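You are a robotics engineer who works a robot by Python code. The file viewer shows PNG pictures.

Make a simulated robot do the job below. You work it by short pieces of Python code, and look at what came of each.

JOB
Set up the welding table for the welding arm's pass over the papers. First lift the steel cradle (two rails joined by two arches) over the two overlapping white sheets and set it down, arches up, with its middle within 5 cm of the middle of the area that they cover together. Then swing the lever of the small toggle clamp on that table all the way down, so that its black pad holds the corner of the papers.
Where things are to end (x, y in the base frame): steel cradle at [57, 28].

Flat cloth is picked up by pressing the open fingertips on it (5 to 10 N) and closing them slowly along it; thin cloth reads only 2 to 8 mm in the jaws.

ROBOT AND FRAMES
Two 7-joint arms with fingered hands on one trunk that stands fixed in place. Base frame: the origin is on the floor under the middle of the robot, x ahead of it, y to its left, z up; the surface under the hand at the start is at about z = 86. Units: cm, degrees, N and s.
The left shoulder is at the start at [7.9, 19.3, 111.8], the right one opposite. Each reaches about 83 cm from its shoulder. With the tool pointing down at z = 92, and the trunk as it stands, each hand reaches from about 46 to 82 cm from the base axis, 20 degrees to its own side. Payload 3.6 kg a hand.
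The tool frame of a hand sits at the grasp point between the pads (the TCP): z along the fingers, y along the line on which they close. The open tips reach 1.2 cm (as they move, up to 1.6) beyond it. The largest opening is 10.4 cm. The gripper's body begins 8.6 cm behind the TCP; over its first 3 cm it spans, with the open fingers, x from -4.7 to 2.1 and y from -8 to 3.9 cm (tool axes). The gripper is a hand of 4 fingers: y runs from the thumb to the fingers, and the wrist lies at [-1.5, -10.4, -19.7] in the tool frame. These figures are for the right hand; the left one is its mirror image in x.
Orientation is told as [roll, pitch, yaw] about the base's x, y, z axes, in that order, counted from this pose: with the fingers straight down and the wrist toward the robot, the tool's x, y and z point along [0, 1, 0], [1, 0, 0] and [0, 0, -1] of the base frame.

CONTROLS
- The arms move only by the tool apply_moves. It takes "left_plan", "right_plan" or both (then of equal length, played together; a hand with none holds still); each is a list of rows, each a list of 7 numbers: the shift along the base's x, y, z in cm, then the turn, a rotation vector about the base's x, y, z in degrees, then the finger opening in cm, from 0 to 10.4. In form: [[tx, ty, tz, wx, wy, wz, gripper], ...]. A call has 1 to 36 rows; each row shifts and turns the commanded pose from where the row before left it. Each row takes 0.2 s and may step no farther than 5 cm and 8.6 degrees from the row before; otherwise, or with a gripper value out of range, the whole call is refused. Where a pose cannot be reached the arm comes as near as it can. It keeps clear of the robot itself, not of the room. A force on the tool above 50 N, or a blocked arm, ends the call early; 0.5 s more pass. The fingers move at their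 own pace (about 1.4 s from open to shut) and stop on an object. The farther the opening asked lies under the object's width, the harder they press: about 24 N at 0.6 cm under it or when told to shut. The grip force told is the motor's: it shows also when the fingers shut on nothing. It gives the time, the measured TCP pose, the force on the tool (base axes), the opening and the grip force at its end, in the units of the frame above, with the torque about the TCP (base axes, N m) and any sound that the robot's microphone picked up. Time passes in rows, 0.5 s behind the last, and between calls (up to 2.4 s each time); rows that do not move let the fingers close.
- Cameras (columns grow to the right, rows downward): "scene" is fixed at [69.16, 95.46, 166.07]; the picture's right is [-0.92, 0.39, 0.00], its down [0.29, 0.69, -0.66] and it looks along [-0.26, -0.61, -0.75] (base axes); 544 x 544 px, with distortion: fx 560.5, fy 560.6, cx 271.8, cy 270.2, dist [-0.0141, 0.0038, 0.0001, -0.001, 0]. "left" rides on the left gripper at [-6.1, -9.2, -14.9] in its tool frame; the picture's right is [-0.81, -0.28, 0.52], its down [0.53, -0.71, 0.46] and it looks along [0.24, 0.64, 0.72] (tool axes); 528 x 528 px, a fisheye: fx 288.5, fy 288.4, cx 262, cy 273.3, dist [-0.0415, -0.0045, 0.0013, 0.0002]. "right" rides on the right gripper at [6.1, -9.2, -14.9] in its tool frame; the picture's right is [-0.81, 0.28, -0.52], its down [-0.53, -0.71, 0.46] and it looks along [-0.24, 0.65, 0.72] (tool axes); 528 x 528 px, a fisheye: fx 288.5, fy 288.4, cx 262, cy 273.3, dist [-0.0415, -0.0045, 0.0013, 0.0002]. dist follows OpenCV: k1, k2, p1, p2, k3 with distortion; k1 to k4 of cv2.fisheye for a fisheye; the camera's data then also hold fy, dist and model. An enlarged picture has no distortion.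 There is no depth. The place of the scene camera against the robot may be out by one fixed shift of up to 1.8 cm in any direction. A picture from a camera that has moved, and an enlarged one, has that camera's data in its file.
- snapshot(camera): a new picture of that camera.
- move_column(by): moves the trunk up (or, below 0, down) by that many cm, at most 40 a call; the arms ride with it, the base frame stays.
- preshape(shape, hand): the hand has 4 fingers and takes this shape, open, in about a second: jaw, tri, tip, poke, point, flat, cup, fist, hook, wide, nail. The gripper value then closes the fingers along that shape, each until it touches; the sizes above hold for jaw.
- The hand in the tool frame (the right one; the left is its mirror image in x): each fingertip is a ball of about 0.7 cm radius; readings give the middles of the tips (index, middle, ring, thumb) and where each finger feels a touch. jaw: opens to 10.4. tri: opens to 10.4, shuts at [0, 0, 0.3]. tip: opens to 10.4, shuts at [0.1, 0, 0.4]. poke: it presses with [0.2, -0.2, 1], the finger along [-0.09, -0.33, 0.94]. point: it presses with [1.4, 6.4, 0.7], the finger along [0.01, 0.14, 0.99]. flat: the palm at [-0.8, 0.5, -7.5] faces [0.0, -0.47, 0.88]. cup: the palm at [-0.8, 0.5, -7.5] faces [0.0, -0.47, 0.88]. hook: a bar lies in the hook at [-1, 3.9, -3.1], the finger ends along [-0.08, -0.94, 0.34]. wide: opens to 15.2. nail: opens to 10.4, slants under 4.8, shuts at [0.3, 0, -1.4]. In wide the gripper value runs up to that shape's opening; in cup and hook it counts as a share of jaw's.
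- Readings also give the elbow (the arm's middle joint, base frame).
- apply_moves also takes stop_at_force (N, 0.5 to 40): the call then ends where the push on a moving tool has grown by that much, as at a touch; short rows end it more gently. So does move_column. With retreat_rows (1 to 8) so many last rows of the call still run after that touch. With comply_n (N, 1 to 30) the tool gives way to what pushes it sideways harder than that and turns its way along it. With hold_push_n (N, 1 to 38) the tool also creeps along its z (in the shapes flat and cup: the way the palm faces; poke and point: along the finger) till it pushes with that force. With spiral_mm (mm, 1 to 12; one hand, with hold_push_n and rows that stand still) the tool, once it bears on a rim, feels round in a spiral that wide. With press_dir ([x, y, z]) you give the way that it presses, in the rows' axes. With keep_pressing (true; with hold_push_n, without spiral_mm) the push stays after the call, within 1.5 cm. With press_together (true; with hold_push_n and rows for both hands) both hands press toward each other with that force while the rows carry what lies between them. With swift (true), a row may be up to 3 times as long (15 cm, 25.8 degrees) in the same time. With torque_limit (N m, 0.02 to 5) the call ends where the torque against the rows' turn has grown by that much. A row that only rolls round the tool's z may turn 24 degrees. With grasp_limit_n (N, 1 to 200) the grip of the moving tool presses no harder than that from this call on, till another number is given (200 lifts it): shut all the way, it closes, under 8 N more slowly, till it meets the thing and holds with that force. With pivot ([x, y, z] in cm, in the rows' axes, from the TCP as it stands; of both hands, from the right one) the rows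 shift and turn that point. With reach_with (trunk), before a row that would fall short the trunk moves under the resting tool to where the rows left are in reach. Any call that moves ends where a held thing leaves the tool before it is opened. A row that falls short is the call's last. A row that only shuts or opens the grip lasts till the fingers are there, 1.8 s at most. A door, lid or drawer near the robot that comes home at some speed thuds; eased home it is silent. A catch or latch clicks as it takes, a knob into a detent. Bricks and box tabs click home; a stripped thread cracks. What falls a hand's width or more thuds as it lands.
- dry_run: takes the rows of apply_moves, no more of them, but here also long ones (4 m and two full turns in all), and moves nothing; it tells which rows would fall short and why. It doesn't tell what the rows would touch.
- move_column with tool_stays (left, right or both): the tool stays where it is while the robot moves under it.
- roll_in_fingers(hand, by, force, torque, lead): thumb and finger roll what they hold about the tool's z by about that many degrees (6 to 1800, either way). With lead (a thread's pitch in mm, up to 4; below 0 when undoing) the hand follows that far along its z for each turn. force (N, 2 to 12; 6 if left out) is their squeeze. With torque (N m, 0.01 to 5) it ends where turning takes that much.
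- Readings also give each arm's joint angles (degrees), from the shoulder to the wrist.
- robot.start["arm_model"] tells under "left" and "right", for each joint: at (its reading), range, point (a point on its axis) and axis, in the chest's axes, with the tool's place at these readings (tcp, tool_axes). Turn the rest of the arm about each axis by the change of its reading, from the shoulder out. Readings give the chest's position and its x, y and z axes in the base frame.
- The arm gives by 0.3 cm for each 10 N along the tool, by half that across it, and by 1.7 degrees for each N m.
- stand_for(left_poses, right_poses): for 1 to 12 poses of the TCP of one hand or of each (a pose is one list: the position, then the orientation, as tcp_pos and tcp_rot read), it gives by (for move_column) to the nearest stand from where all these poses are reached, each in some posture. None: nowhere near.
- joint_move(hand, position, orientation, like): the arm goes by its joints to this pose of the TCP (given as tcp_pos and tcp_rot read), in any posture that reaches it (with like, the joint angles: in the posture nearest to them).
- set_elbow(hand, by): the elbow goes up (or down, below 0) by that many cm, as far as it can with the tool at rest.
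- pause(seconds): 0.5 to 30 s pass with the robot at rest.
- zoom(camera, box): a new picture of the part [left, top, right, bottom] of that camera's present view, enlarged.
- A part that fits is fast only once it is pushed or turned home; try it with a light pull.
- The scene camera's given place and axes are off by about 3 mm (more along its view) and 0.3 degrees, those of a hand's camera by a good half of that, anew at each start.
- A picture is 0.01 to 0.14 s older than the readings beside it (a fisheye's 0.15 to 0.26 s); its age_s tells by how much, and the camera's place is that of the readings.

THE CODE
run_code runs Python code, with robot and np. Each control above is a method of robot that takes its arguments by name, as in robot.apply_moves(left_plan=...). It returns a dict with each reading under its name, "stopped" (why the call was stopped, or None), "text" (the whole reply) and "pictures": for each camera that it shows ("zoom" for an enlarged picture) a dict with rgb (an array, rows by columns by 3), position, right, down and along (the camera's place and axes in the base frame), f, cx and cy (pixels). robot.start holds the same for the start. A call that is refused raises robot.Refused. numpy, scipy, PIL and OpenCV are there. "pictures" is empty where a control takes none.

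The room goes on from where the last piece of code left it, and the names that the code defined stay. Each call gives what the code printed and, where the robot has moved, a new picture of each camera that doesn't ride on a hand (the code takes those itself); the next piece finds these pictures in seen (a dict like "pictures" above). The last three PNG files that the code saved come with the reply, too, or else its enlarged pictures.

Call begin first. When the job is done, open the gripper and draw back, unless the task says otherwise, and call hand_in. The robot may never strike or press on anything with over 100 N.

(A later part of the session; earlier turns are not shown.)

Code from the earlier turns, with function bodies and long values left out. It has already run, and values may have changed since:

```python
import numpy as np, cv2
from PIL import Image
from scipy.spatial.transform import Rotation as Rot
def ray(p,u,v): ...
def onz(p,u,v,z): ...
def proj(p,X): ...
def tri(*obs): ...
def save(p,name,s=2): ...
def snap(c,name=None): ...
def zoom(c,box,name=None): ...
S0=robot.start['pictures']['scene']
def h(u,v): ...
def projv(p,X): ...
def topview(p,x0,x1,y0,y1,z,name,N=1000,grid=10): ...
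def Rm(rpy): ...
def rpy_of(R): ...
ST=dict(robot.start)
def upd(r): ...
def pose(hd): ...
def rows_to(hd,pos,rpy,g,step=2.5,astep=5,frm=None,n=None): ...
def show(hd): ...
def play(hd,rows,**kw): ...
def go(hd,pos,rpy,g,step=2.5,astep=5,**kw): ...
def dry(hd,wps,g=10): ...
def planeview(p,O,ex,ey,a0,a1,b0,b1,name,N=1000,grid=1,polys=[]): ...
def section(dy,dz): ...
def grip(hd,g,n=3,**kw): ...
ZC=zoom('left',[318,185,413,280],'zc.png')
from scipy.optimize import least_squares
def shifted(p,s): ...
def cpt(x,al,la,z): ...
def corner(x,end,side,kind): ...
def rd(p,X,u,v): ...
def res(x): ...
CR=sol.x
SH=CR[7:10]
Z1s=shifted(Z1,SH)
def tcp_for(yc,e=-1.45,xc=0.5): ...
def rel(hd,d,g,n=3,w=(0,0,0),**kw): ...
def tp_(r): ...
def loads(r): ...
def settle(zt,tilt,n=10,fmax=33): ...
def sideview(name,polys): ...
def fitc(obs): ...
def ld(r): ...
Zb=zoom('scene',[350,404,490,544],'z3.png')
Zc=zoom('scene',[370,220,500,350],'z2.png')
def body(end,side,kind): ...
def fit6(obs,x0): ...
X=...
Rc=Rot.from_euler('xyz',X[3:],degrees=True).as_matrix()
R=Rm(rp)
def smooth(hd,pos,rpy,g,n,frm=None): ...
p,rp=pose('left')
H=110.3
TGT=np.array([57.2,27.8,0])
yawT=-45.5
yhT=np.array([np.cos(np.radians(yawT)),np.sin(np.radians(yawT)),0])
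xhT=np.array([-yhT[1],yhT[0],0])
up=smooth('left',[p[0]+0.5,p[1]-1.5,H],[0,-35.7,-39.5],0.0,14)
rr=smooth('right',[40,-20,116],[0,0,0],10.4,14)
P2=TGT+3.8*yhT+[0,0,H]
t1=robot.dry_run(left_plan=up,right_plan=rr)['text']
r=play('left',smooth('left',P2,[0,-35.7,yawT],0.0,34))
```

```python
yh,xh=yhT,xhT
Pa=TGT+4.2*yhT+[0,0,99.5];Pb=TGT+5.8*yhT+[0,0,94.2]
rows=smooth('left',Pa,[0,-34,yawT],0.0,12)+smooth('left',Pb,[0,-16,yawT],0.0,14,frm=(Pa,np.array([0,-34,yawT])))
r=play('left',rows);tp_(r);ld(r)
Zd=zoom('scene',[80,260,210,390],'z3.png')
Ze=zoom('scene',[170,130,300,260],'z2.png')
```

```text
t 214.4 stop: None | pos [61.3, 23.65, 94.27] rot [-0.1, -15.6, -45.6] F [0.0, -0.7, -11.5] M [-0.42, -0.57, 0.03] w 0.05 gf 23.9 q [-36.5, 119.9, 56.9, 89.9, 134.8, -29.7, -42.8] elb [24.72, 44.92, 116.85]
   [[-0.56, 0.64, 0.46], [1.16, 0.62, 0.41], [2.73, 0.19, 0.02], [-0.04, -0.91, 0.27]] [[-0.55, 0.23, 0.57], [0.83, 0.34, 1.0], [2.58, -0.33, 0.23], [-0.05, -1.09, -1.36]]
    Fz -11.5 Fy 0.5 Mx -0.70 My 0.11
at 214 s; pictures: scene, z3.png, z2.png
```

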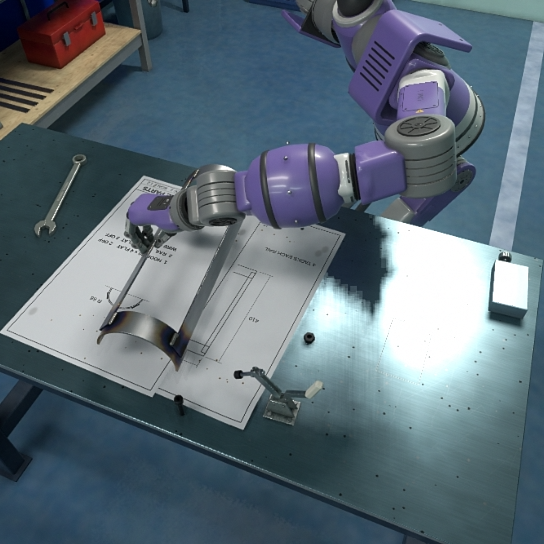

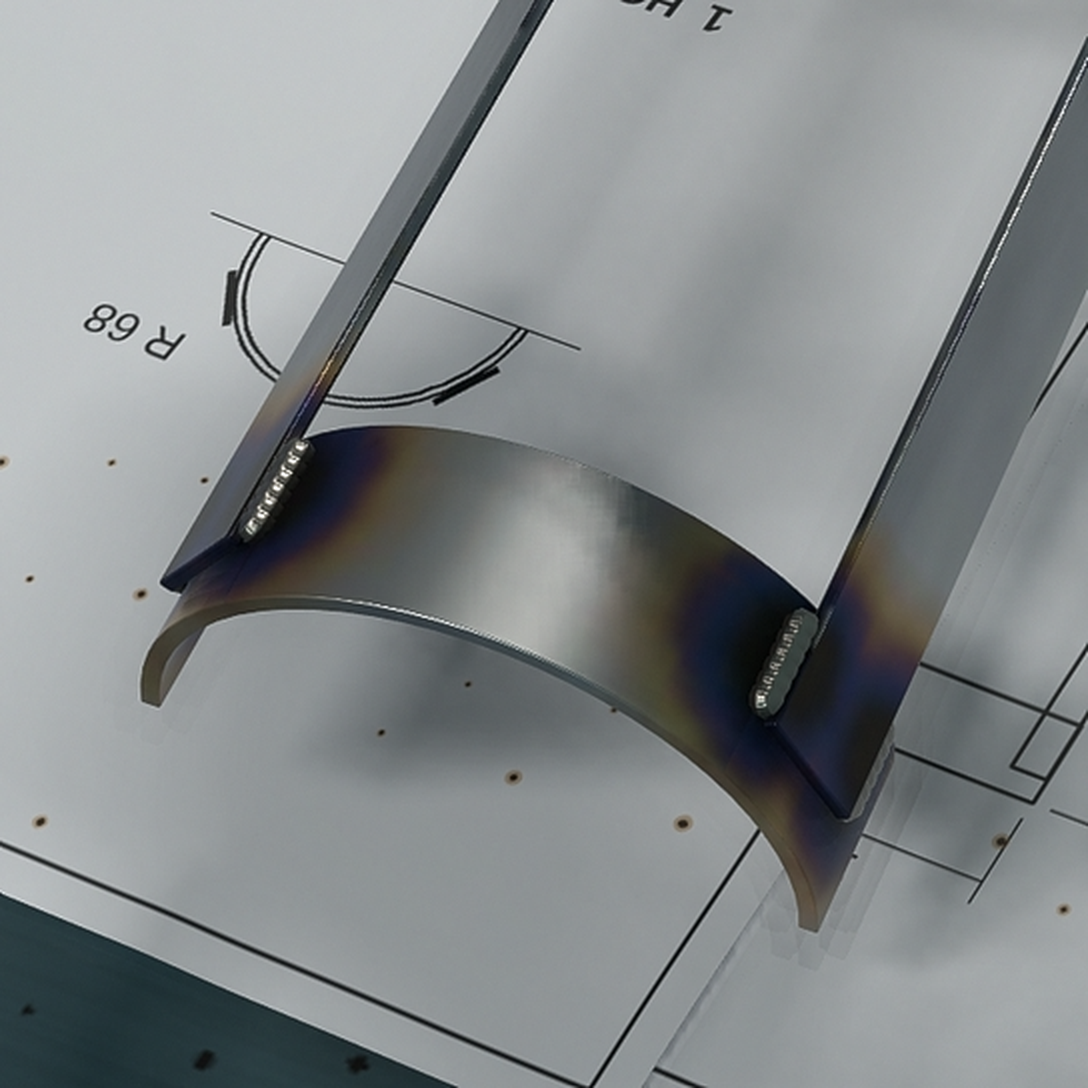

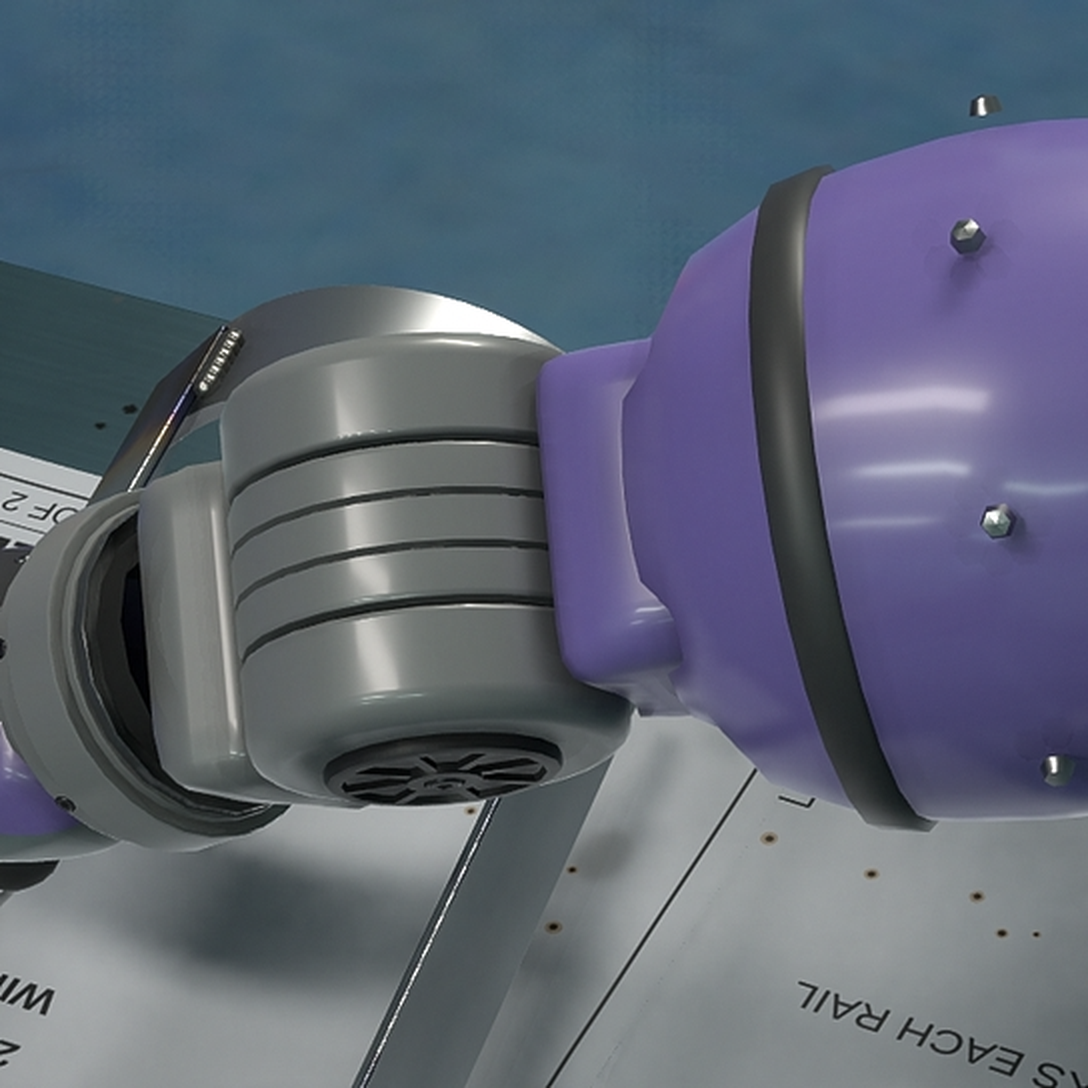

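```python
X=fit6([(Zd,1,1,'low',161,582),(Zd,1,1,'up',231,533),(Zd,1,1,'foot',141,702),(Zd,1,1,'footi',158,707),(Zd,1,-1,'footi',799,927),(Zd,1,-1,'foot',818,933),(Zd,1,-1,'up',778,721),(Zd,1,-1,'low',848,815),
 (Ze,-1,1,'up',222,326),(Ze,-1,1,'low',158,384)],[57,28,90,-10,0,45])
Rc=Rot.from_euler('xyz',X[3:],degrees=True).as_matrix()
p,rp=pose('left');R=Rm(rp)
for e in(1,-1):
    for s in(1,-1): print(e,s,(X[:3]+Rc@body(e,s,'foot')).round(1))
print('A corner mid in tool',R.T@(X[:3]+Rc@body(0,1,'low')-p),R.T@(X[:3]+Rc@body(0,1,'up')-p),'axis',R.T@Rc[:,0])
```

```text
[ 57.2   27.17  89.93 -10.24   0.11  51.51] 0.07
1 1 [75.2 39.  91.1]
1 -1 [64.7 47.4 88.7]
-1 1 [49.7  7.  91.2]
-1 -1 [39.2 15.3 88.8]
A corner mid in tool [0.3180197  0.65756582 0.88666374] [ 0.06915582 -0.6635507  -1.79526055] axis [ 0.99226277 -0.11965245 -0.03313424]
at 214 s; pictures: none, as the robot has not moved
```

```python
p,rp=pose('left')
r=play('left',smooth('left',p+[-0.6,0.3,-1.2],[0,-15.6,rp[2]-7],0.0,8));ld(r)
r=play('left',[[0,0,-0.25,0,0,0,0.0]]*10,stop_at_force=2.5);tp_(r);ld(r)
Zd=zoom('scene',[70,260,200,390],'z3.png')
```

```text
t 216.4 stop: None | pos [60.81, 23.93, 92.96] rot [-0.3, -15.9, -52.7] F [-0.5, 0.2, -10.0] M [-0.55, -0.45, 0.0] w 0.05 gf 23.2 q [-43.2, 119.7, 63.4, 85.1, 141.6, -37.0, -56.0] elb [25.39, 45.26, 115.15]
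    Fz -10.0 Fy -0.5 Mx -0.71 My -0.06
t 219.1 stop: stopped in row 10 (left hand): the force on the tool changed by as much as was asked; the commanded pose now lies on the row's line, as far along as the tool got | pos [60.66, 23.92, 90.9] rot [-0.4, -15.3, -52.8] F [0.5, -1.2, -8.7] M [-0.3, -0.34, -0.02] w 0.0 gf 24.0 q [-46.2, 120.1, 63.8, 84.4, 142.1, -35.6, -58.2] elb [25.79, 44.6, 114.31]
   [[-0.56, 0.48, 0.38], [1.16, 0.62, 0.41], [2.86, 0.31, 0.05], [0.13, -0.76, 0.25]] [[-0.51, 0.16, 0.52], [1.05, 0.19, 0.61], [2.81, -0.06, 0.2], [-0.04, -0.77, -1.02]]
    Fz -8.7 Fy 1.2 Mx -0.45 My 0.03
at 219 s; pictures: scene, z3.png
```

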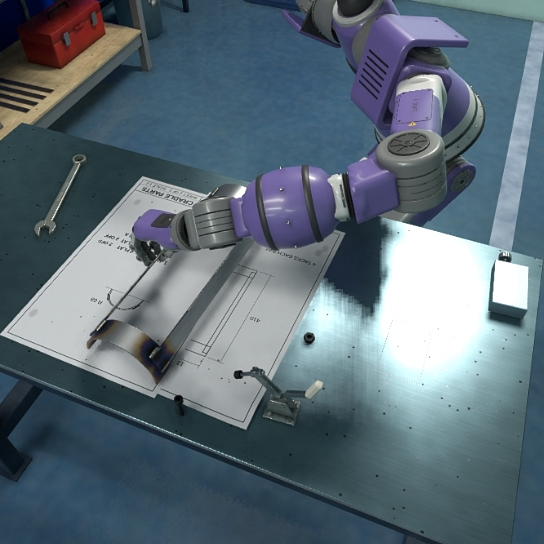

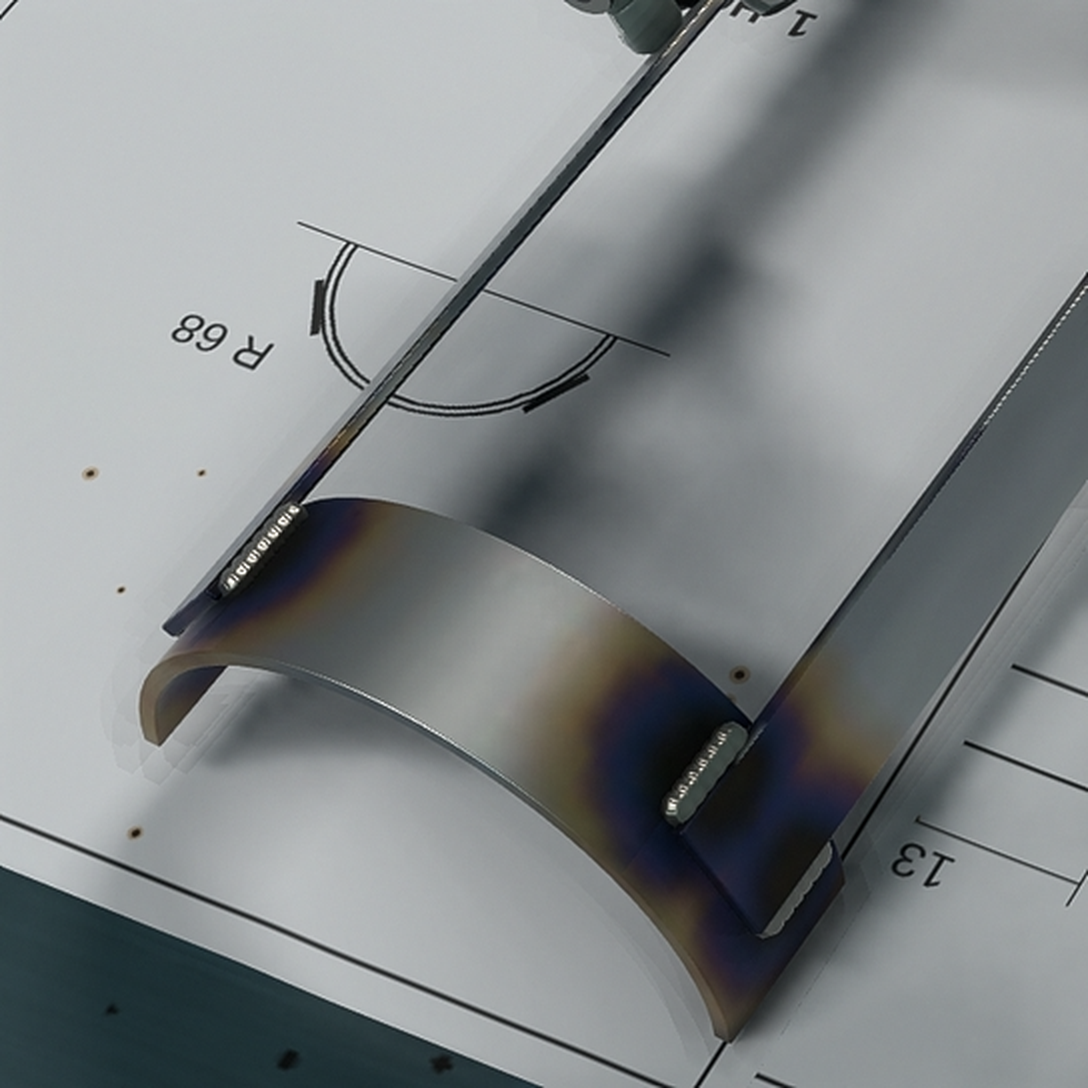

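```python
X=fit6([(Zd,1,1,'low',163,629),(Zd,1,1,'up',212,587),(Zd,1,1,'foot',143,738),(Zd,1,1,'footi',159,745),(Zd,1,-1,'footi',713,1033),(Zd,1,-1,'foot',731,1043),(Zd,1,-1,'up',684,828),(Zd,1,-1,'low',762,935),(Zd,1,-1,'footin',846,878)],[57,28,90,-10,0,45])
Rc=Rot.from_euler('xyz',X[3:],degrees=True).as_matrix()
for e in(1,-1):
    for s in(1,-1): print(e,s,(X[:3]+Rc@body(e,s,'foot')).round(1))
S1=snap('scene')
d=np.abs(S1['rgb'].astype(int)-S0['rgb'].astype(int)).sum(2).clip(0,255).astype('u1')
Image.fromarray(d[140:460,0:360]).resize((1080,960)).save('d.png')
```

```text
[57.33 27.95 86.32 -6.68 -0.54 41.38] 0.07
1 1 [77.2 36.4 87.3]
1 -1 [68.2 46.6 85.7]
-1 1 [46.4  9.3 86.9]
-1 -1 [37.5 19.5 85.3]
at 219 s; pictures: d.png
```

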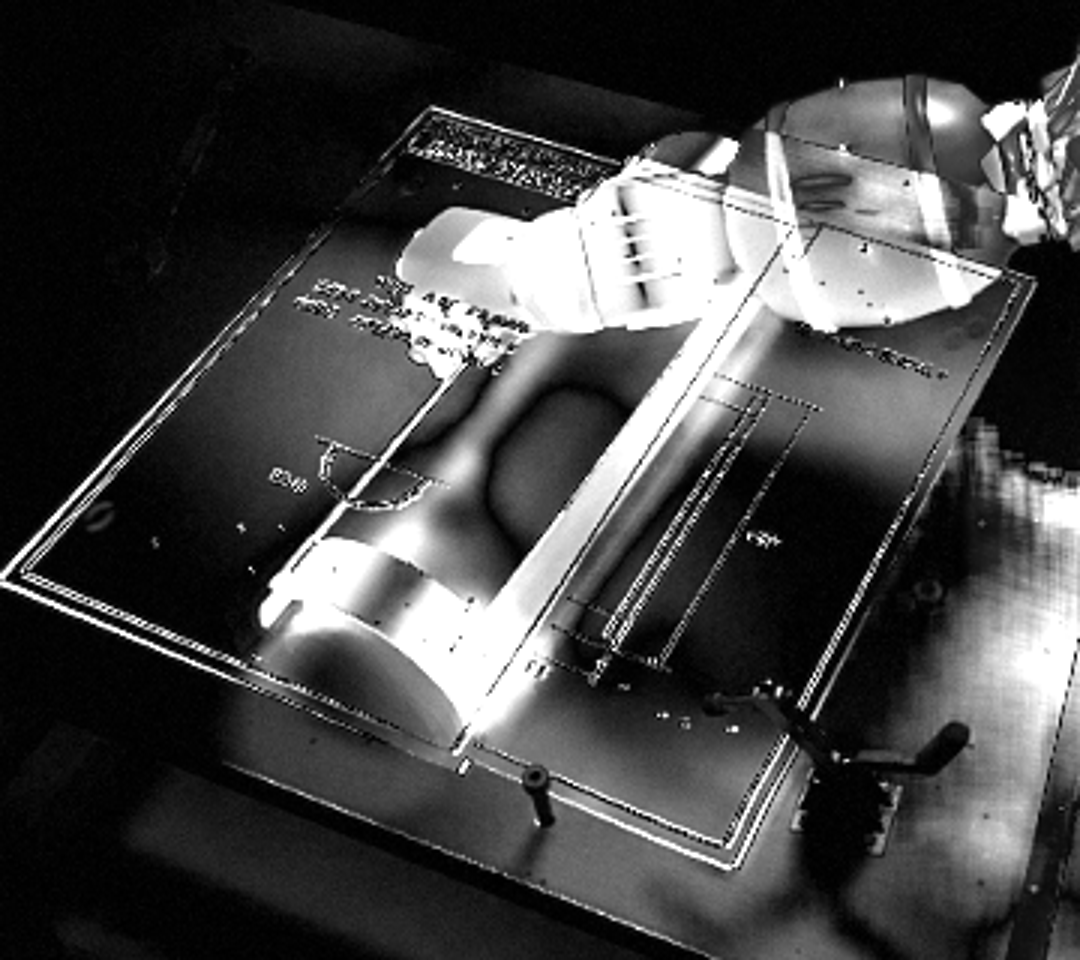

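```python
ya=np.radians(41.4-90);yh=np.array([np.cos(ya),np.sin(ya),0]);xh=np.array([-yh[1],yh[0],0])
for i in range(9):
    F=np.array(ST['left_contact_force'])
    r=play('left',[list((np.array([0,0,-0.3])+(0.075+0.015*(F@yh))*yh)/2)+[0,0,0,0.0]]*2+[[0,0,0,0,0,0,0.0]]*3);ld(r)
    if r['left_contact_force'][2]>-1.5: break
tp_(r)
```

```text
t 220.2 stop: None | pos [60.65, 23.85, 90.6] rot [-0.4, -15.2, -52.8] F [-0.2, 0.5, -8.4] M [-0.23, -0.24, 0.01] w 0.0 gf 24.1 q [-46.5, 120.3, 63.8, 84.3, 142.2, -35.4, -58.3] elb [25.64, 44.9, 113.99]
    Fz -8.4 Fy -0.5 Mx -0.33 My 0.03
t 221.3 stop: None | pos [60.66, 23.85, 90.44] rot [-0.3, -15.1, -52.8] F [1.5, -0.1, -7.6] M [-0.15, -0.2, -0.04] w 0.0 gf 24.0 q [-46.7, 120.5, 63.7, 84.3, 142.1, -35.1, -58.3] elb [25.64, 44.94, 114.27]
    Fz -7.6 Fy 1.1 Mx -0.24 My 0.05
t 222.8 stop: None | pos [60.6, 23.84, 90.04] rot [-0.5, -14.9, -52.6] F [-0.5, 0.1, -7.8] M [-0.07, 0.01, 0.06] w 0.0 gf 24.0 q [-47.1, 120.6, 63.6, 84.2, 142.1, -35.0, -58.4] elb [26.11, 44.8, 114.07]
    Fz -7.8 Fy -0.4 Mx -0.05 My -0.05
t 224.0 stop: None | pos [60.84, 23.71, 89.89] rot [-0.4, -14.9, -52.6] F [2.6, 0.5, -6.1] M [-0.02, -0.07, 0.12] w 0.0 gf 23.5 q [-47.4, 121.0, 63.7, 83.9, 142.2, -34.7, -58.5] elb [26.33, 44.81, 113.82]
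    Fz -6.1 Fy 1.3 Mx -0.06 My 0.04
t 225.3 stop: None | pos [60.82, 23.62, 89.74] rot [-0.6, -14.8, -52.7] F [-1.7, -0.2, -2.0] M [-0.02, -0.03, 0.01] w 0.0 gf 24.3 q [-47.6, 121.1, 63.7, 83.9, 142.2, -34.6, -58.6] elb [26.0, 44.82, 113.91]
    Fz -2.0 Fy -1.0 Mx -0.03 My 0.01
t 226.4 stop: None | pos [60.85, 23.6, 89.71] rot [-0.3, -14.8, -52.7] F [-1.7, 0.9, 4.3] M [-0.01, -0.04, 0.01] w 0.0 gf 23.5 q [-47.9, 121.2, 63.9, 83.7, 142.3, -34.5, -58.9] elb [26.22, 44.48, 113.82]
    Fz 4.3 Fy -1.8 Mx -0.03 My 0.02
   [[-0.47, 0.39, 0.24], [1.18, 0.5, 0.38], [2.71, 0.32, -0.01], [0.04, -0.67, 0.29]] [[-0.47, 0.0, 0.53], [1.24, -0.08, 0.44], [2.66, -0.13, -0.02], [-0.03, -0.39, 0.16]]
at 226 s; pictures: scene
```

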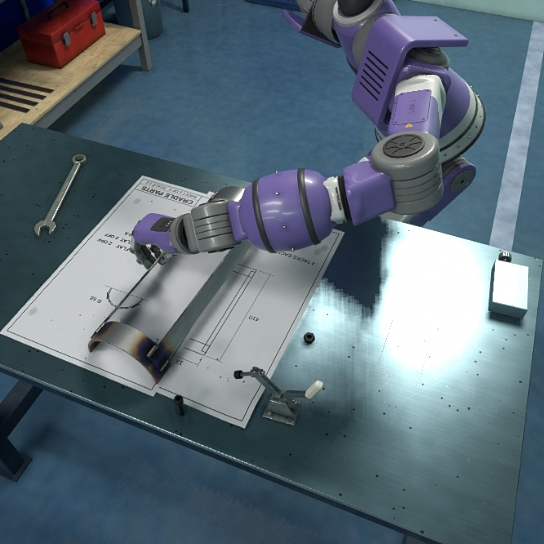

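```python
r=rel('left',[0,0,0.08],4.5,n=1)
r=rel('left',[0,0,0],4.5,n=4)
p,rp=pose('left');zt=Rm(rp)[:,2]
r=rel('left',-6*zt,4.5,n=8,stop_at_force=4)
if not r['stopped']:
    r=rel('left',[-2,2,12],4.5,n=6)
    dry('left',[([38,50,112],[0,0,0])])
```

```text
t 229.7 stop: None | pos [61.02, 23.57, 89.04] rot [0.0, -15.7, -52.7] F [0.0, 0.0, -0.3] M [-0.02, -0.02, 0.0] w 4.36 gf 0.1 q [-49.4, 120.9, 64.8, 83.7, 143.0, -33.5, -60.4] elb [26.02, 44.67, 113.39]
  tips [[-0.62, 2.88, 0.38], [1.11, 2.87, 0.41], [2.73, 2.97, 0.1], [0.03, -3.03, 0.3]] touch None
t 230.6 stop: None | pos [61.01, 23.54, 89.03] rot [-0.1, -15.6, -52.7] F [-0.5, 0.4, -0.5] M [-0.01, 0.05, -0.01] w 4.36 gf 0.1 q [-49.4, 120.9, 64.8, 83.7, 143.0, -33.5, -60.4] elb [26.0, 44.63, 113.12]
  tips [[-0.62, 2.88, 0.38], [1.11, 2.87, 0.41], [2.73, 2.97, 0.1], [0.03, -3.03, 0.3]] touch None
t 233.5 stop: None | pos [59.94, 24.99, 94.86] rot [-0.1, -15.6, -52.7] F [0.8, 0.2, -1.0] M [0.03, 0.04, 0.01] w 4.36 gf 0.1 q [-40.4, 117.5, 63.3, 86.5, 139.8, -39.3, -54.1] elb [24.2, 45.66, 115.41]
  tips [[-0.62, 2.88, 0.38], [1.11, 2.87, 0.41], [2.73, 2.97, 0.1], [0.03, -3.03, 0.3]] touch None
t 235.2 stop: None | pos [58.05, 26.93, 106.95] rot [0.0, -15.6, -52.5] F [-0.5, -0.4, 0.6] M [-0.02, 0.02, 0.05] w 4.36 gf 0.2 q [-24.7, 115.6, 64.1, 85.2, 137.2, -53.9, -44.1] elb [21.82, 46.26, 119.43]
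  tips [[-0.62, 2.88, 0.38], [1.11, 2.87, 0.41], [2.73, 2.97, 0.1], [0.03, -3.03, 0.3]] touch None
every row is in reach
left fingertips at the last pose, as now bent (base frame): [[40.8, 49.3, 111.6], [40.9, 51.0, 111.5], [41.0, 52.6, 111.9], [34.9, 49.9, 111.6]]
at 235 s; pictures: scene
```

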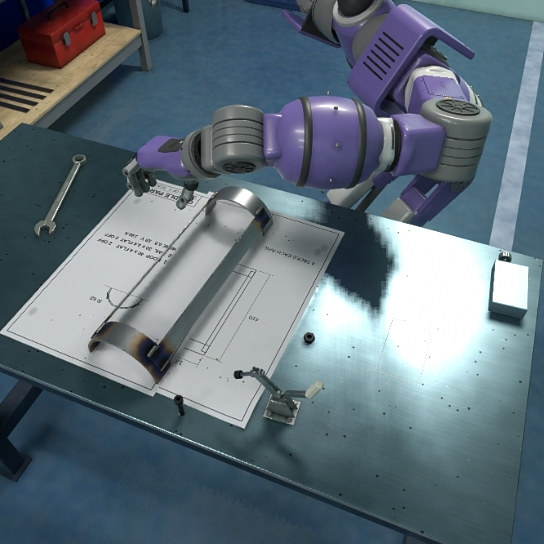

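```python
dry('left',[([40,48,112],[0,0,10]),([38,58,101],[0,-15,50])])
go('left',[40,48,112],[0,0,10],4.5,step=3,astep=6)
go('left',[38,58,101],[0,-15,50],4.5,step=2,astep=6)
L3=snap('left','l3.png')
c=proj(L3,[50,59.5,92]);print(c)
ZD=zoom('left',[int(c[0]-85),int(c[1]-85),int(c[0]+85),int(c[1]+85)],'zc.png')
```

```text
every row is in reach
left fingertips at the last pose, as now bent (base frame): [[40.3, 59.7, 101.3], [39.0, 60.8, 101.3], [37.8, 61.9, 101.7], [36.1, 55.8, 99.9]]
t 237.8 stop: None | pos [39.81, 48.08, 111.8] rot [-0.6, -0.2, 9.8] F [-0.4, 0.3, 0.0] M [0.02, -0.01, -0.02] w 4.36 gf 0.0 q [10.8, 84.7, 65.7, 106.1, 84.0, -99.4, 18.8] elb [8.89, 50.49, 110.92]
t 239.8 stop: None | pos [38.12, 57.96, 101.31] rot [0.2, -14.8, 49.9] F [-0.4, -0.6, -0.6] M [-0.02, 0.02, 0.02] w 4.36 gf 0.0 q [1.2, 64.2, 61.8, 121.3, 40.9, -91.9, 44.9] elb [3.46, 48.49, 101.52]
[365.80101084 272.61058728]
at 240 s; pictures: scene, l3.png, zc.png
```

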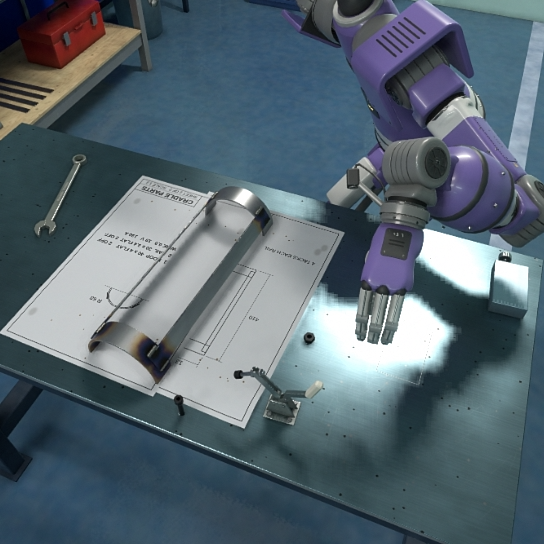

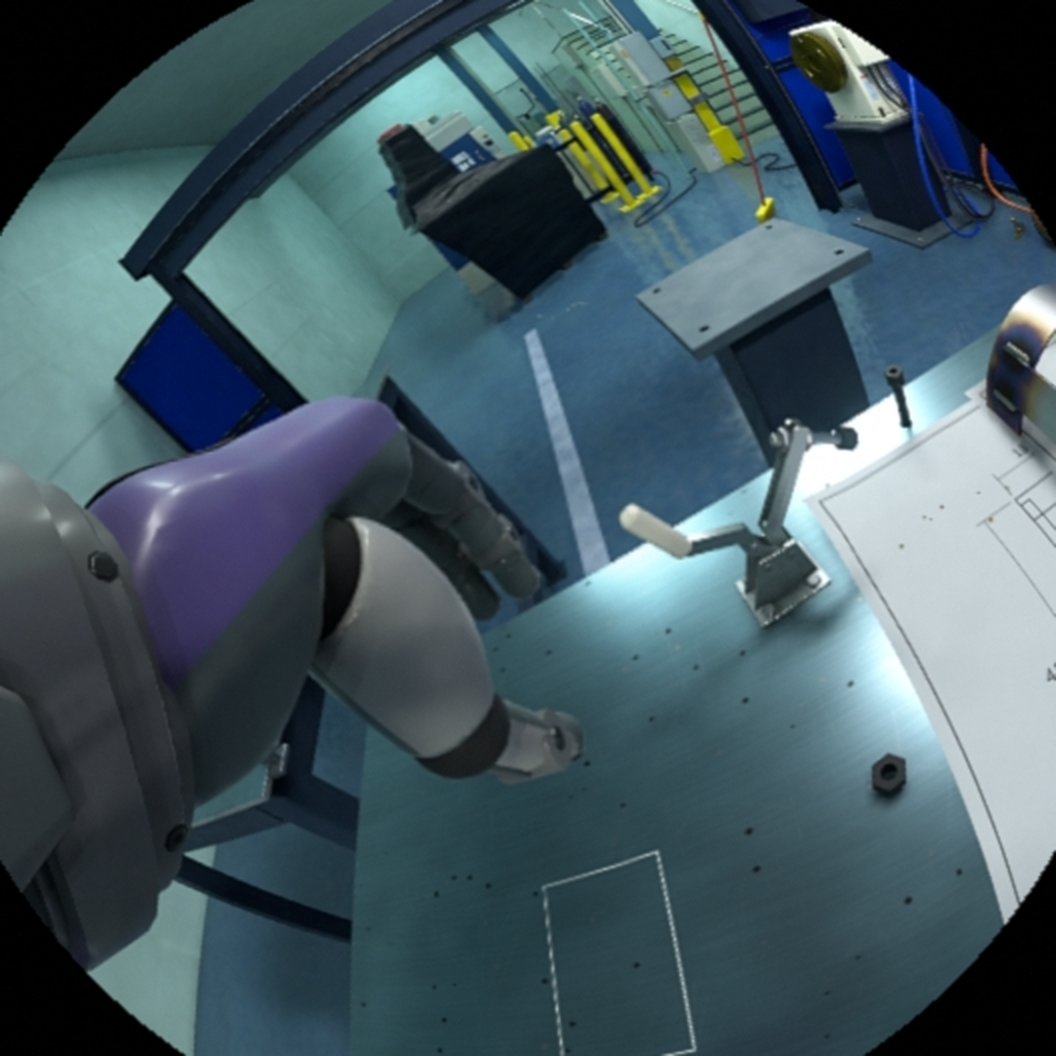

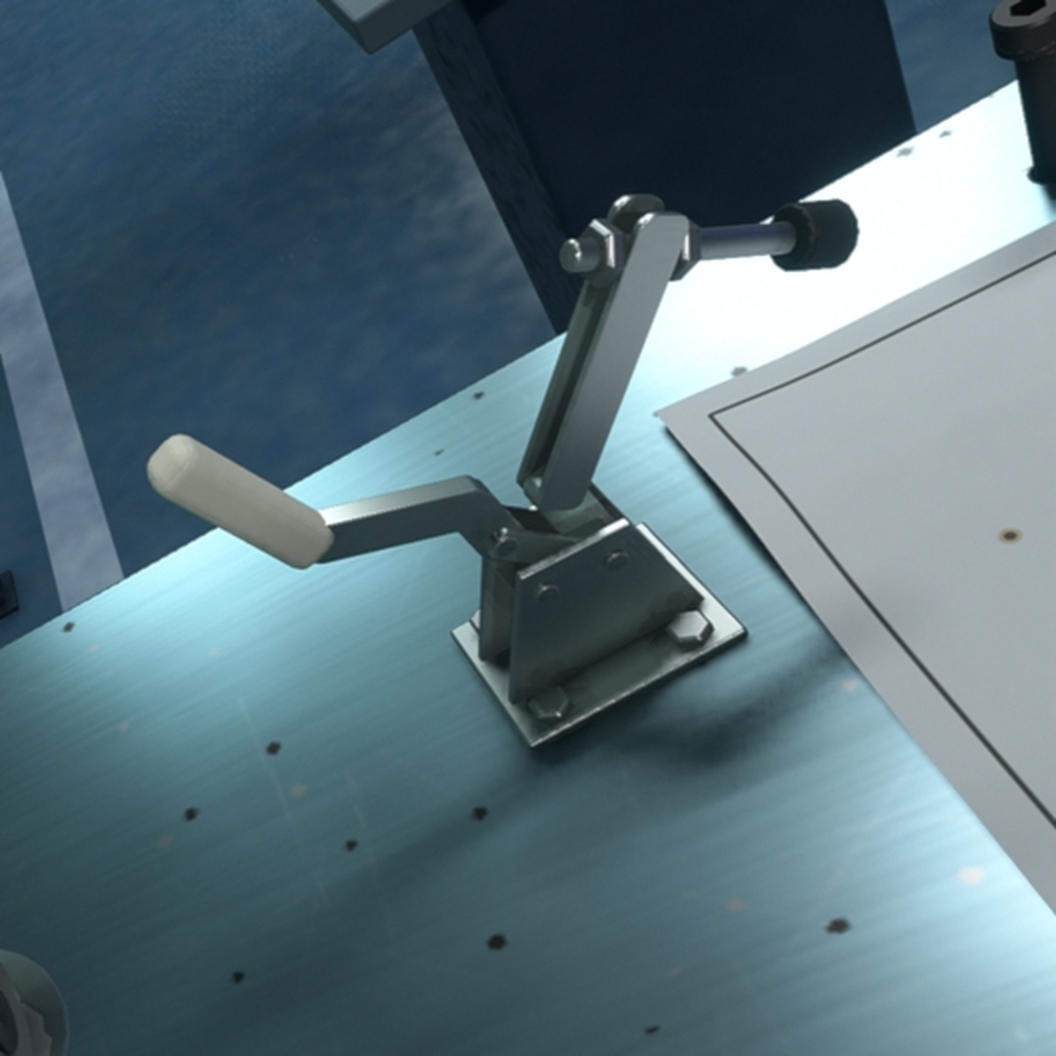

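```python
pts={'tip':[(Z1s,928,385),(ZC,145,690),(ZD,172,460)],'pad':[(Z1s,128,292),(ZC,838,183),(ZD,818,234)],'stud':[(Z1s,378,268),(ZC,597,272),(ZD,572,254)],
'piv_rear':[(ZC,585,752),(ZD,548,593)],'piv_front':[(ZC,657,682),(ZD,617,559)],'link':[(ZC,530,698),(ZD,505,543)],
'c1':[(Z1s,680,788),(ZC,392,852),(ZD,453,631)],'c2':[(Z1s,751,569),(ZC,592,972),(ZD,534,742)],'c3':[(Z1s,450,484),(ZC,812,735),(ZD,746,629)]}
Q={k:tri(*[(p,*h(u,v)) for p,u,v in o]) for k,o in pts.items()}
for k,v in Q.items(): print(k,v)
c1,c2,c3=Q['c1'][0],Q['c2'][0],Q['c3'][0]
O=(c1+c3)/2;O[2]=0
a=(c2-c3)[:2]/np.linalg.norm((c2-c3)[:2]);print('plate dir',np.degrees(np.arctan2(a[1],a[0])))
b=(Q['tip'][0]-Q['pad'][0])[:2];b/=np.linalg.norm(b);print('tip-pad dir',np.degrees(np.arctan2(b[1],b[0])))
ca=np.array([b[0],b[1],0]);cn=np.array([b[1],-b[0],0])
for k,v in Q.items(): print(k,round((v[0]-O)@ca,2),round((v[0]-O)@cn,2),v[0][2])
planeview(ZD,O,-ca,[0,0,1],-12,10,84,100,'pv1.png')
planeview(Z1s,O,-ca,[0,0,1],-12,10,84,100,'pv2.png')
Zf=zoom('scene',[70,170,300,400],'z3.png')
```

```text
tip (array([47.7 , 62.06, 96.94]), [0.1, 0.05, 0.12])
pad (array([56.87, 54.23, 93.25]), [0.1, 0.06, 0.15])
stud (array([53.84, 56.82, 95.95]), [0.14, 0.03, 0.16])
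piv_rear (array([50.44, 58.18, 89.75]), [0.05, 0.05])
piv_front (array([51.54, 57.21, 89.63]), [0.04, 0.04])
link (array([50.55, 58.63, 91.19]), [0.04, 0.04])
c1 (array([51.08, 61.75, 86.61]), [0.04, 0.05, 0.08])
c2 (array([48.57, 58.78, 86.61]), [0.03, 0.07, 0.05])
c3 (array([52.28, 55.63, 86.57]), [0.07, 0.07, 0.12])
plate dir 139.66685837143902
tip-pad dir 139.50693688676049
tip 5.22 -0.02 96.94
pad -6.84 -0.02 93.25
stud -2.86 -0.02 95.95
piv_rear 0.61 -1.19 89.75
piv_front -0.85 -1.22 89.63
link 0.82 -0.78 91.19
c1 2.44 1.94 86.61
c2 2.42 -1.95 86.61
c3 -2.44 -1.94 86.57
at 240 s; pictures: pv1.png, pv2.png, z3.png
```

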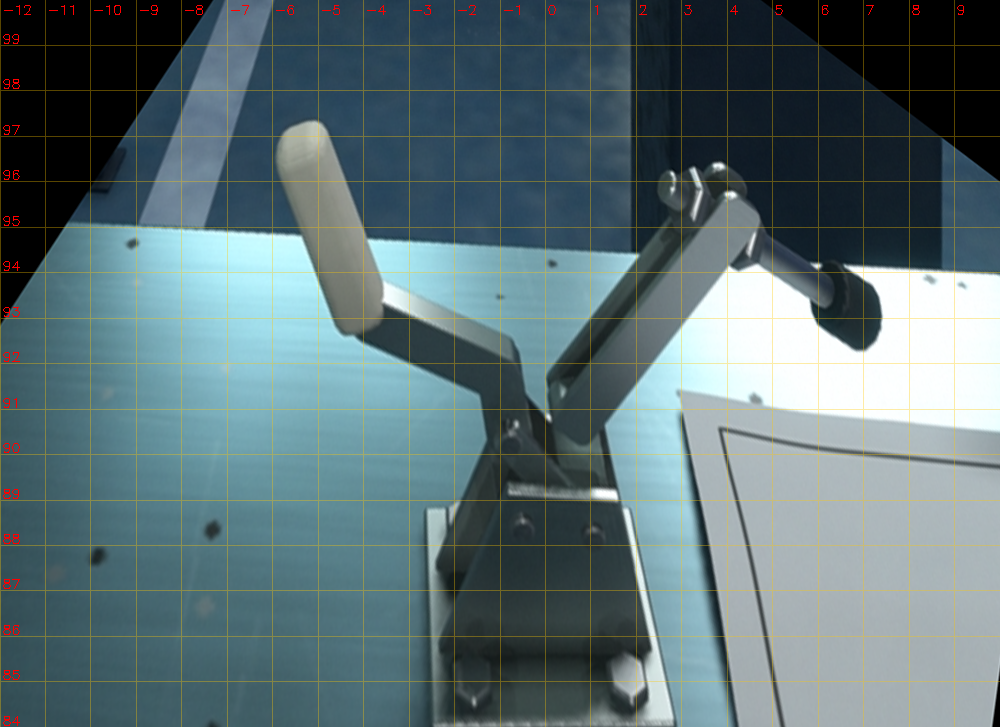

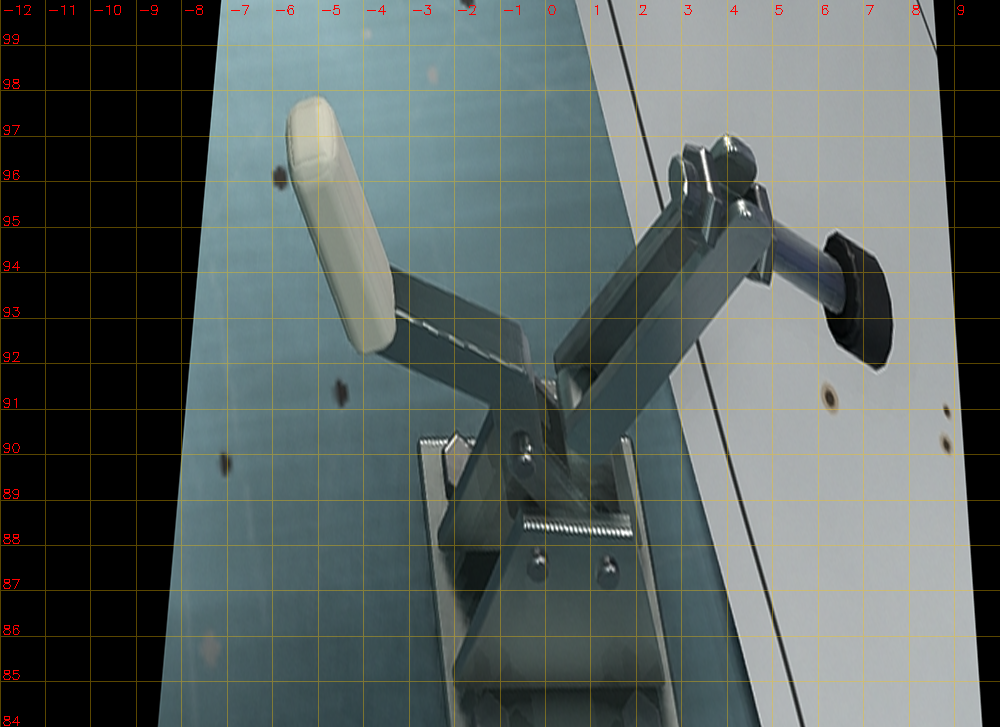

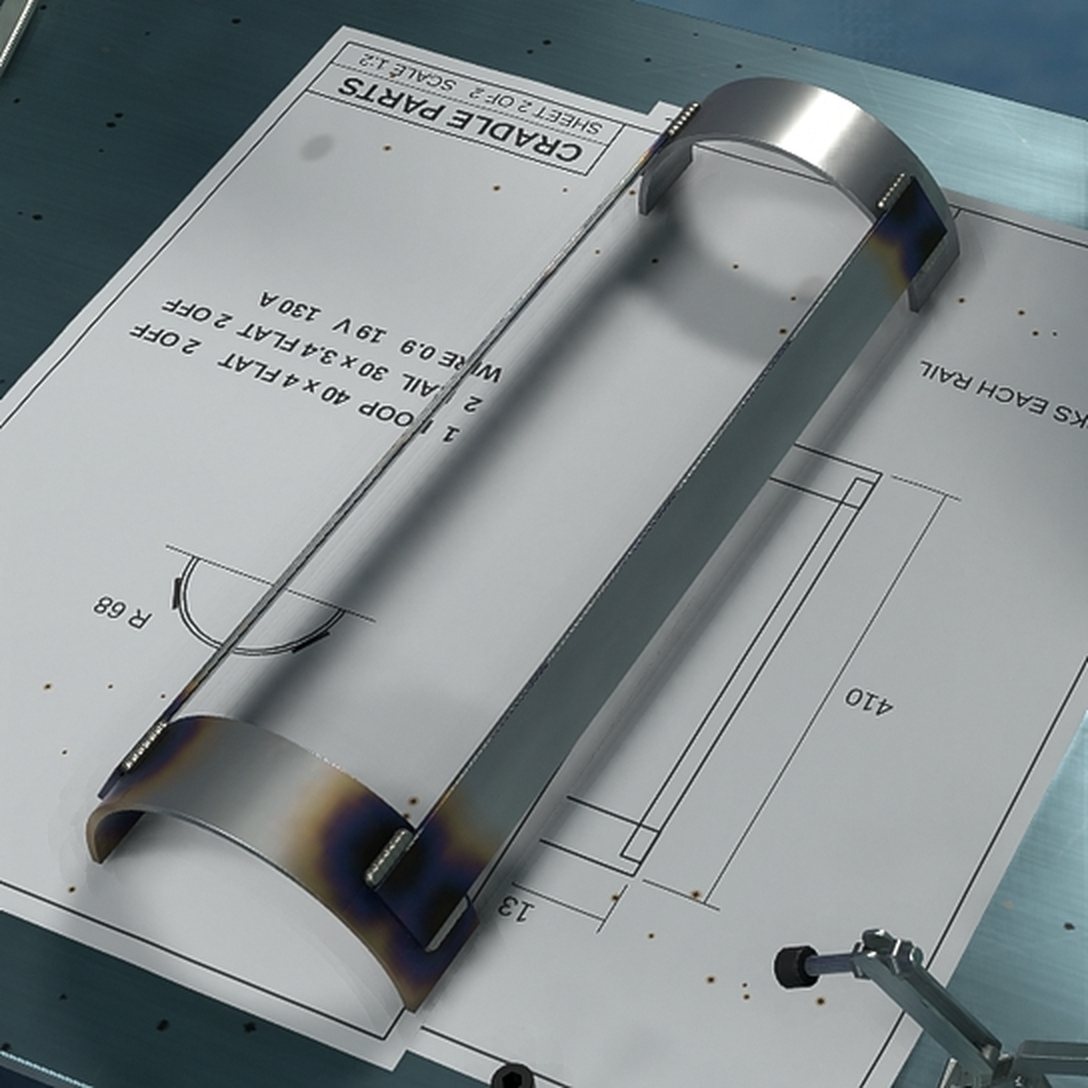

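```python
Xf=fit6([(Zf,1,1,'low',99,795),(Zf,1,1,'footi',101,865),(Zf,1,-1,'foot',413,1011),(Zf,1,-1,'up',379,888),(Zf,1,-1,'low',424,950),(Zf,-1,-1,'up',910,177),(Zf,-1,-1,'low',947,231),(Zf,-1,-1,'footin',918,312),(Zf,-1,1,'footin',640,212)],[57,28,86,0,0,42])
r=upd(robot.preshape(shape='poke',hand='left'));print(r['left_fingertips'],r['left_gripper_width'])
r=upd(robot.pause(seconds=0.6));print(r['left_fingertips'],r['left_gripper_width'])
PV=O+0.65*ca+[0,0,89.75];ez=np.array([0,0,1.])
BALL=np.array(r['left_fingertips'][0])
def ballpos(th,al=7.2,off=0.0):
    t=np.radians(70-th);d=np.cos(t)*ca+np.sin(t)*ez;n=-np.sin(t)*ca+np.cos(t)*ez
    return PV+al*d+(-1.83+0.55+0.7+off)*n
def pokeR(lean):
    fd=np.array([0.09,-0.33,0.94]);fd/=np.linalg.norm(fd)
    R=Rm([0,-19,49.5]);w=R@fd;t=np.sin(np.radians(lean))*ca-np.cos(np.radians(lean))*ez
    ax=np.cross(w,t);return Rot.from_rotvec(ax/np.linalg.norm(ax)*np.arccos(w@t)).as_matrix()@R
def pokepose(th,off=0.0,al=7.2):
    R=pokeR(np.interp(th,[0,65],[30,5]));return ballpos(th,al,off)-R@BALL,rpy_of(R)
for th in(0,20,40,60,75): print(th,ballpos(th).round(2),[v.round(1) for v in pokepose(th)])
dry('left',[pokepose(0,3)]+[pokepose(t) for t in(0,20,40,60,75)])
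L4=snap('left','l3.png')
```

```text
[56.97 28.15 85.98 -0.23  0.3  40.31] 0.17
[[-0.18, 0.35, 0.34], [0.88, -0.24, -4.37], [2.46, -0.73, -5.06], [-1.27, 0.14, -3.71]] 0.0
[[-0.27, -0.05, 0.26], [0.9, -0.36, -4.71], [2.57, -0.84, -5.56], [-0.6, -0.34, -3.97]] 0.0
0 [48.9  61.07 96.32] [array([48.8, 61.1, 96.7]), array([ 26.1, -17.4,  41. ])]
20 [47.33 62.41 94.89] [array([47.2, 62.5, 95.2]), array([ 18.1, -18.4,  43.5])]
40 [46.22 63.35 92.85] [array([46. , 63.5, 93.2]), array([ 10. , -19.1,  46.1])]
60 [45.72 63.78 90.43] [array([45.5, 63.9, 90.7]), array([  1.9, -19.3,  48.8])]
75 [45.77 63.74 88.54] [array([45.5, 63.9, 88.8]), array([ -0.2, -19.3,  49.5])]
every row is in reach
left fingertips at the last pose, as now bent (base frame): [[45.5, 63.7, 88.6], [43.4, 62.9, 93.1], [41.8, 63.5, 93.7], [44.7, 62.1, 92.4]]
at 242 s; pictures: scene, l3.png
```

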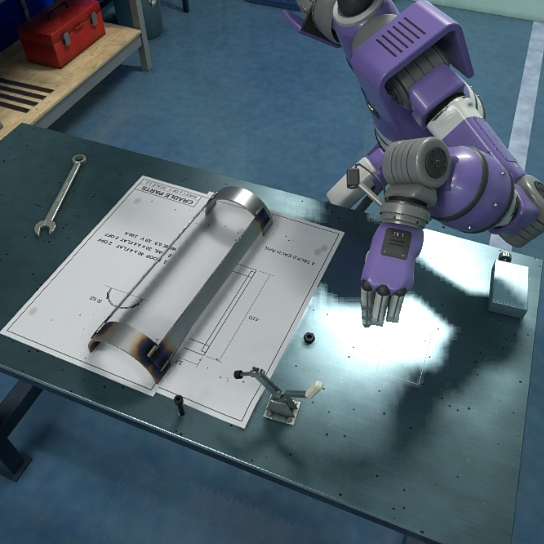

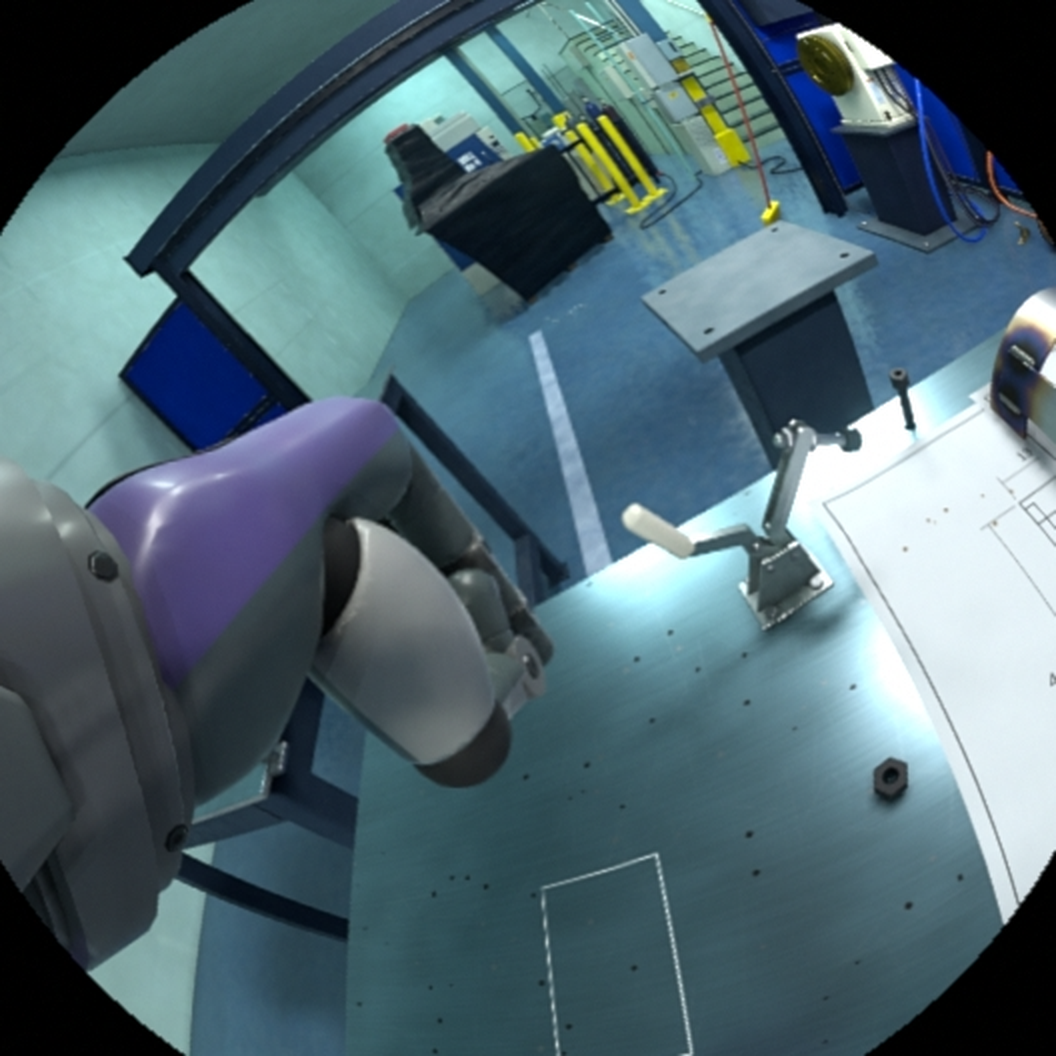

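```python
ps,rs=pokepose(0,1.0)
go('left',[40,58,106],rs,0.0,step=2,astep=5)
go('left',ps+[0,0,7],rs,0.0,step=2,astep=5)
r=go('left',ps,rs,0.0,step=0.7,stop_at_force=3);tp_(r)
def ballnow():
    p,rp=pose('left');b=p+Rm(rp)@np.array(ST['left_fingertips'][0]);print('   ball s %.2f lat %.2f z %.2f'%((b-O)@ca,(b-O)@cn,b[2]));return b
ballnow()
cbox=[225,325,355,455]
Zg=zoom('scene',cbox,'z1.png')
L5=snap('left');c=proj(L5,[49,61,95]);ZE=zoom('left',[int(c[0]-110),int(c[1]-110),int(c[0]+110),int(c[1]+110)],'zc.png')
```

```text
t 243.6 stop: None | pos [39.96, 57.82, 106.0] rot [26.0, -17.6, 41.1] F [0.5, 0.2, 1.0] M [-0.03, 0.0, -0.03] w 0.0 gf 0.2 q [-2.7, 81.0, 57.3, 120.2, 33.1, -101.1, 40.5] elb [7.99, 50.4, 108.76]
t 245.3 stop: None | pos [49.43, 60.59, 104.13] rot [26.3, -17.3, 41.2] F [0.5, -0.1, -0.9] M [0.0, 0.0, -0.01] w 0.0 gf 0.1 q [-9.5, 99.4, 47.2, 98.3, 39.0, -84.1, 52.0] elb [14.15, 49.68, 115.71]
t 248.5 stop: None | pos [49.45, 60.5, 96.81] rot [26.2, -17.5, 40.6] F [0.8, -0.1, -0.1] M [0.04, 0.01, 0.03] w 0.0 gf 0.0 q [-15.8, 98.5, 41.7, 100.0, 34.2, -78.2, 62.1] elb [14.06, 49.63, 114.71]
   [[-0.28, 0.01, 0.3], [0.9, -0.36, -4.71], [2.57, -0.84, -5.56], [-0.64, -0.35, -4.07]] None
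   ball s 2.73 lat 0.04 z 96.44
at 249 s; pictures: scene, z1.png, zc.png
```

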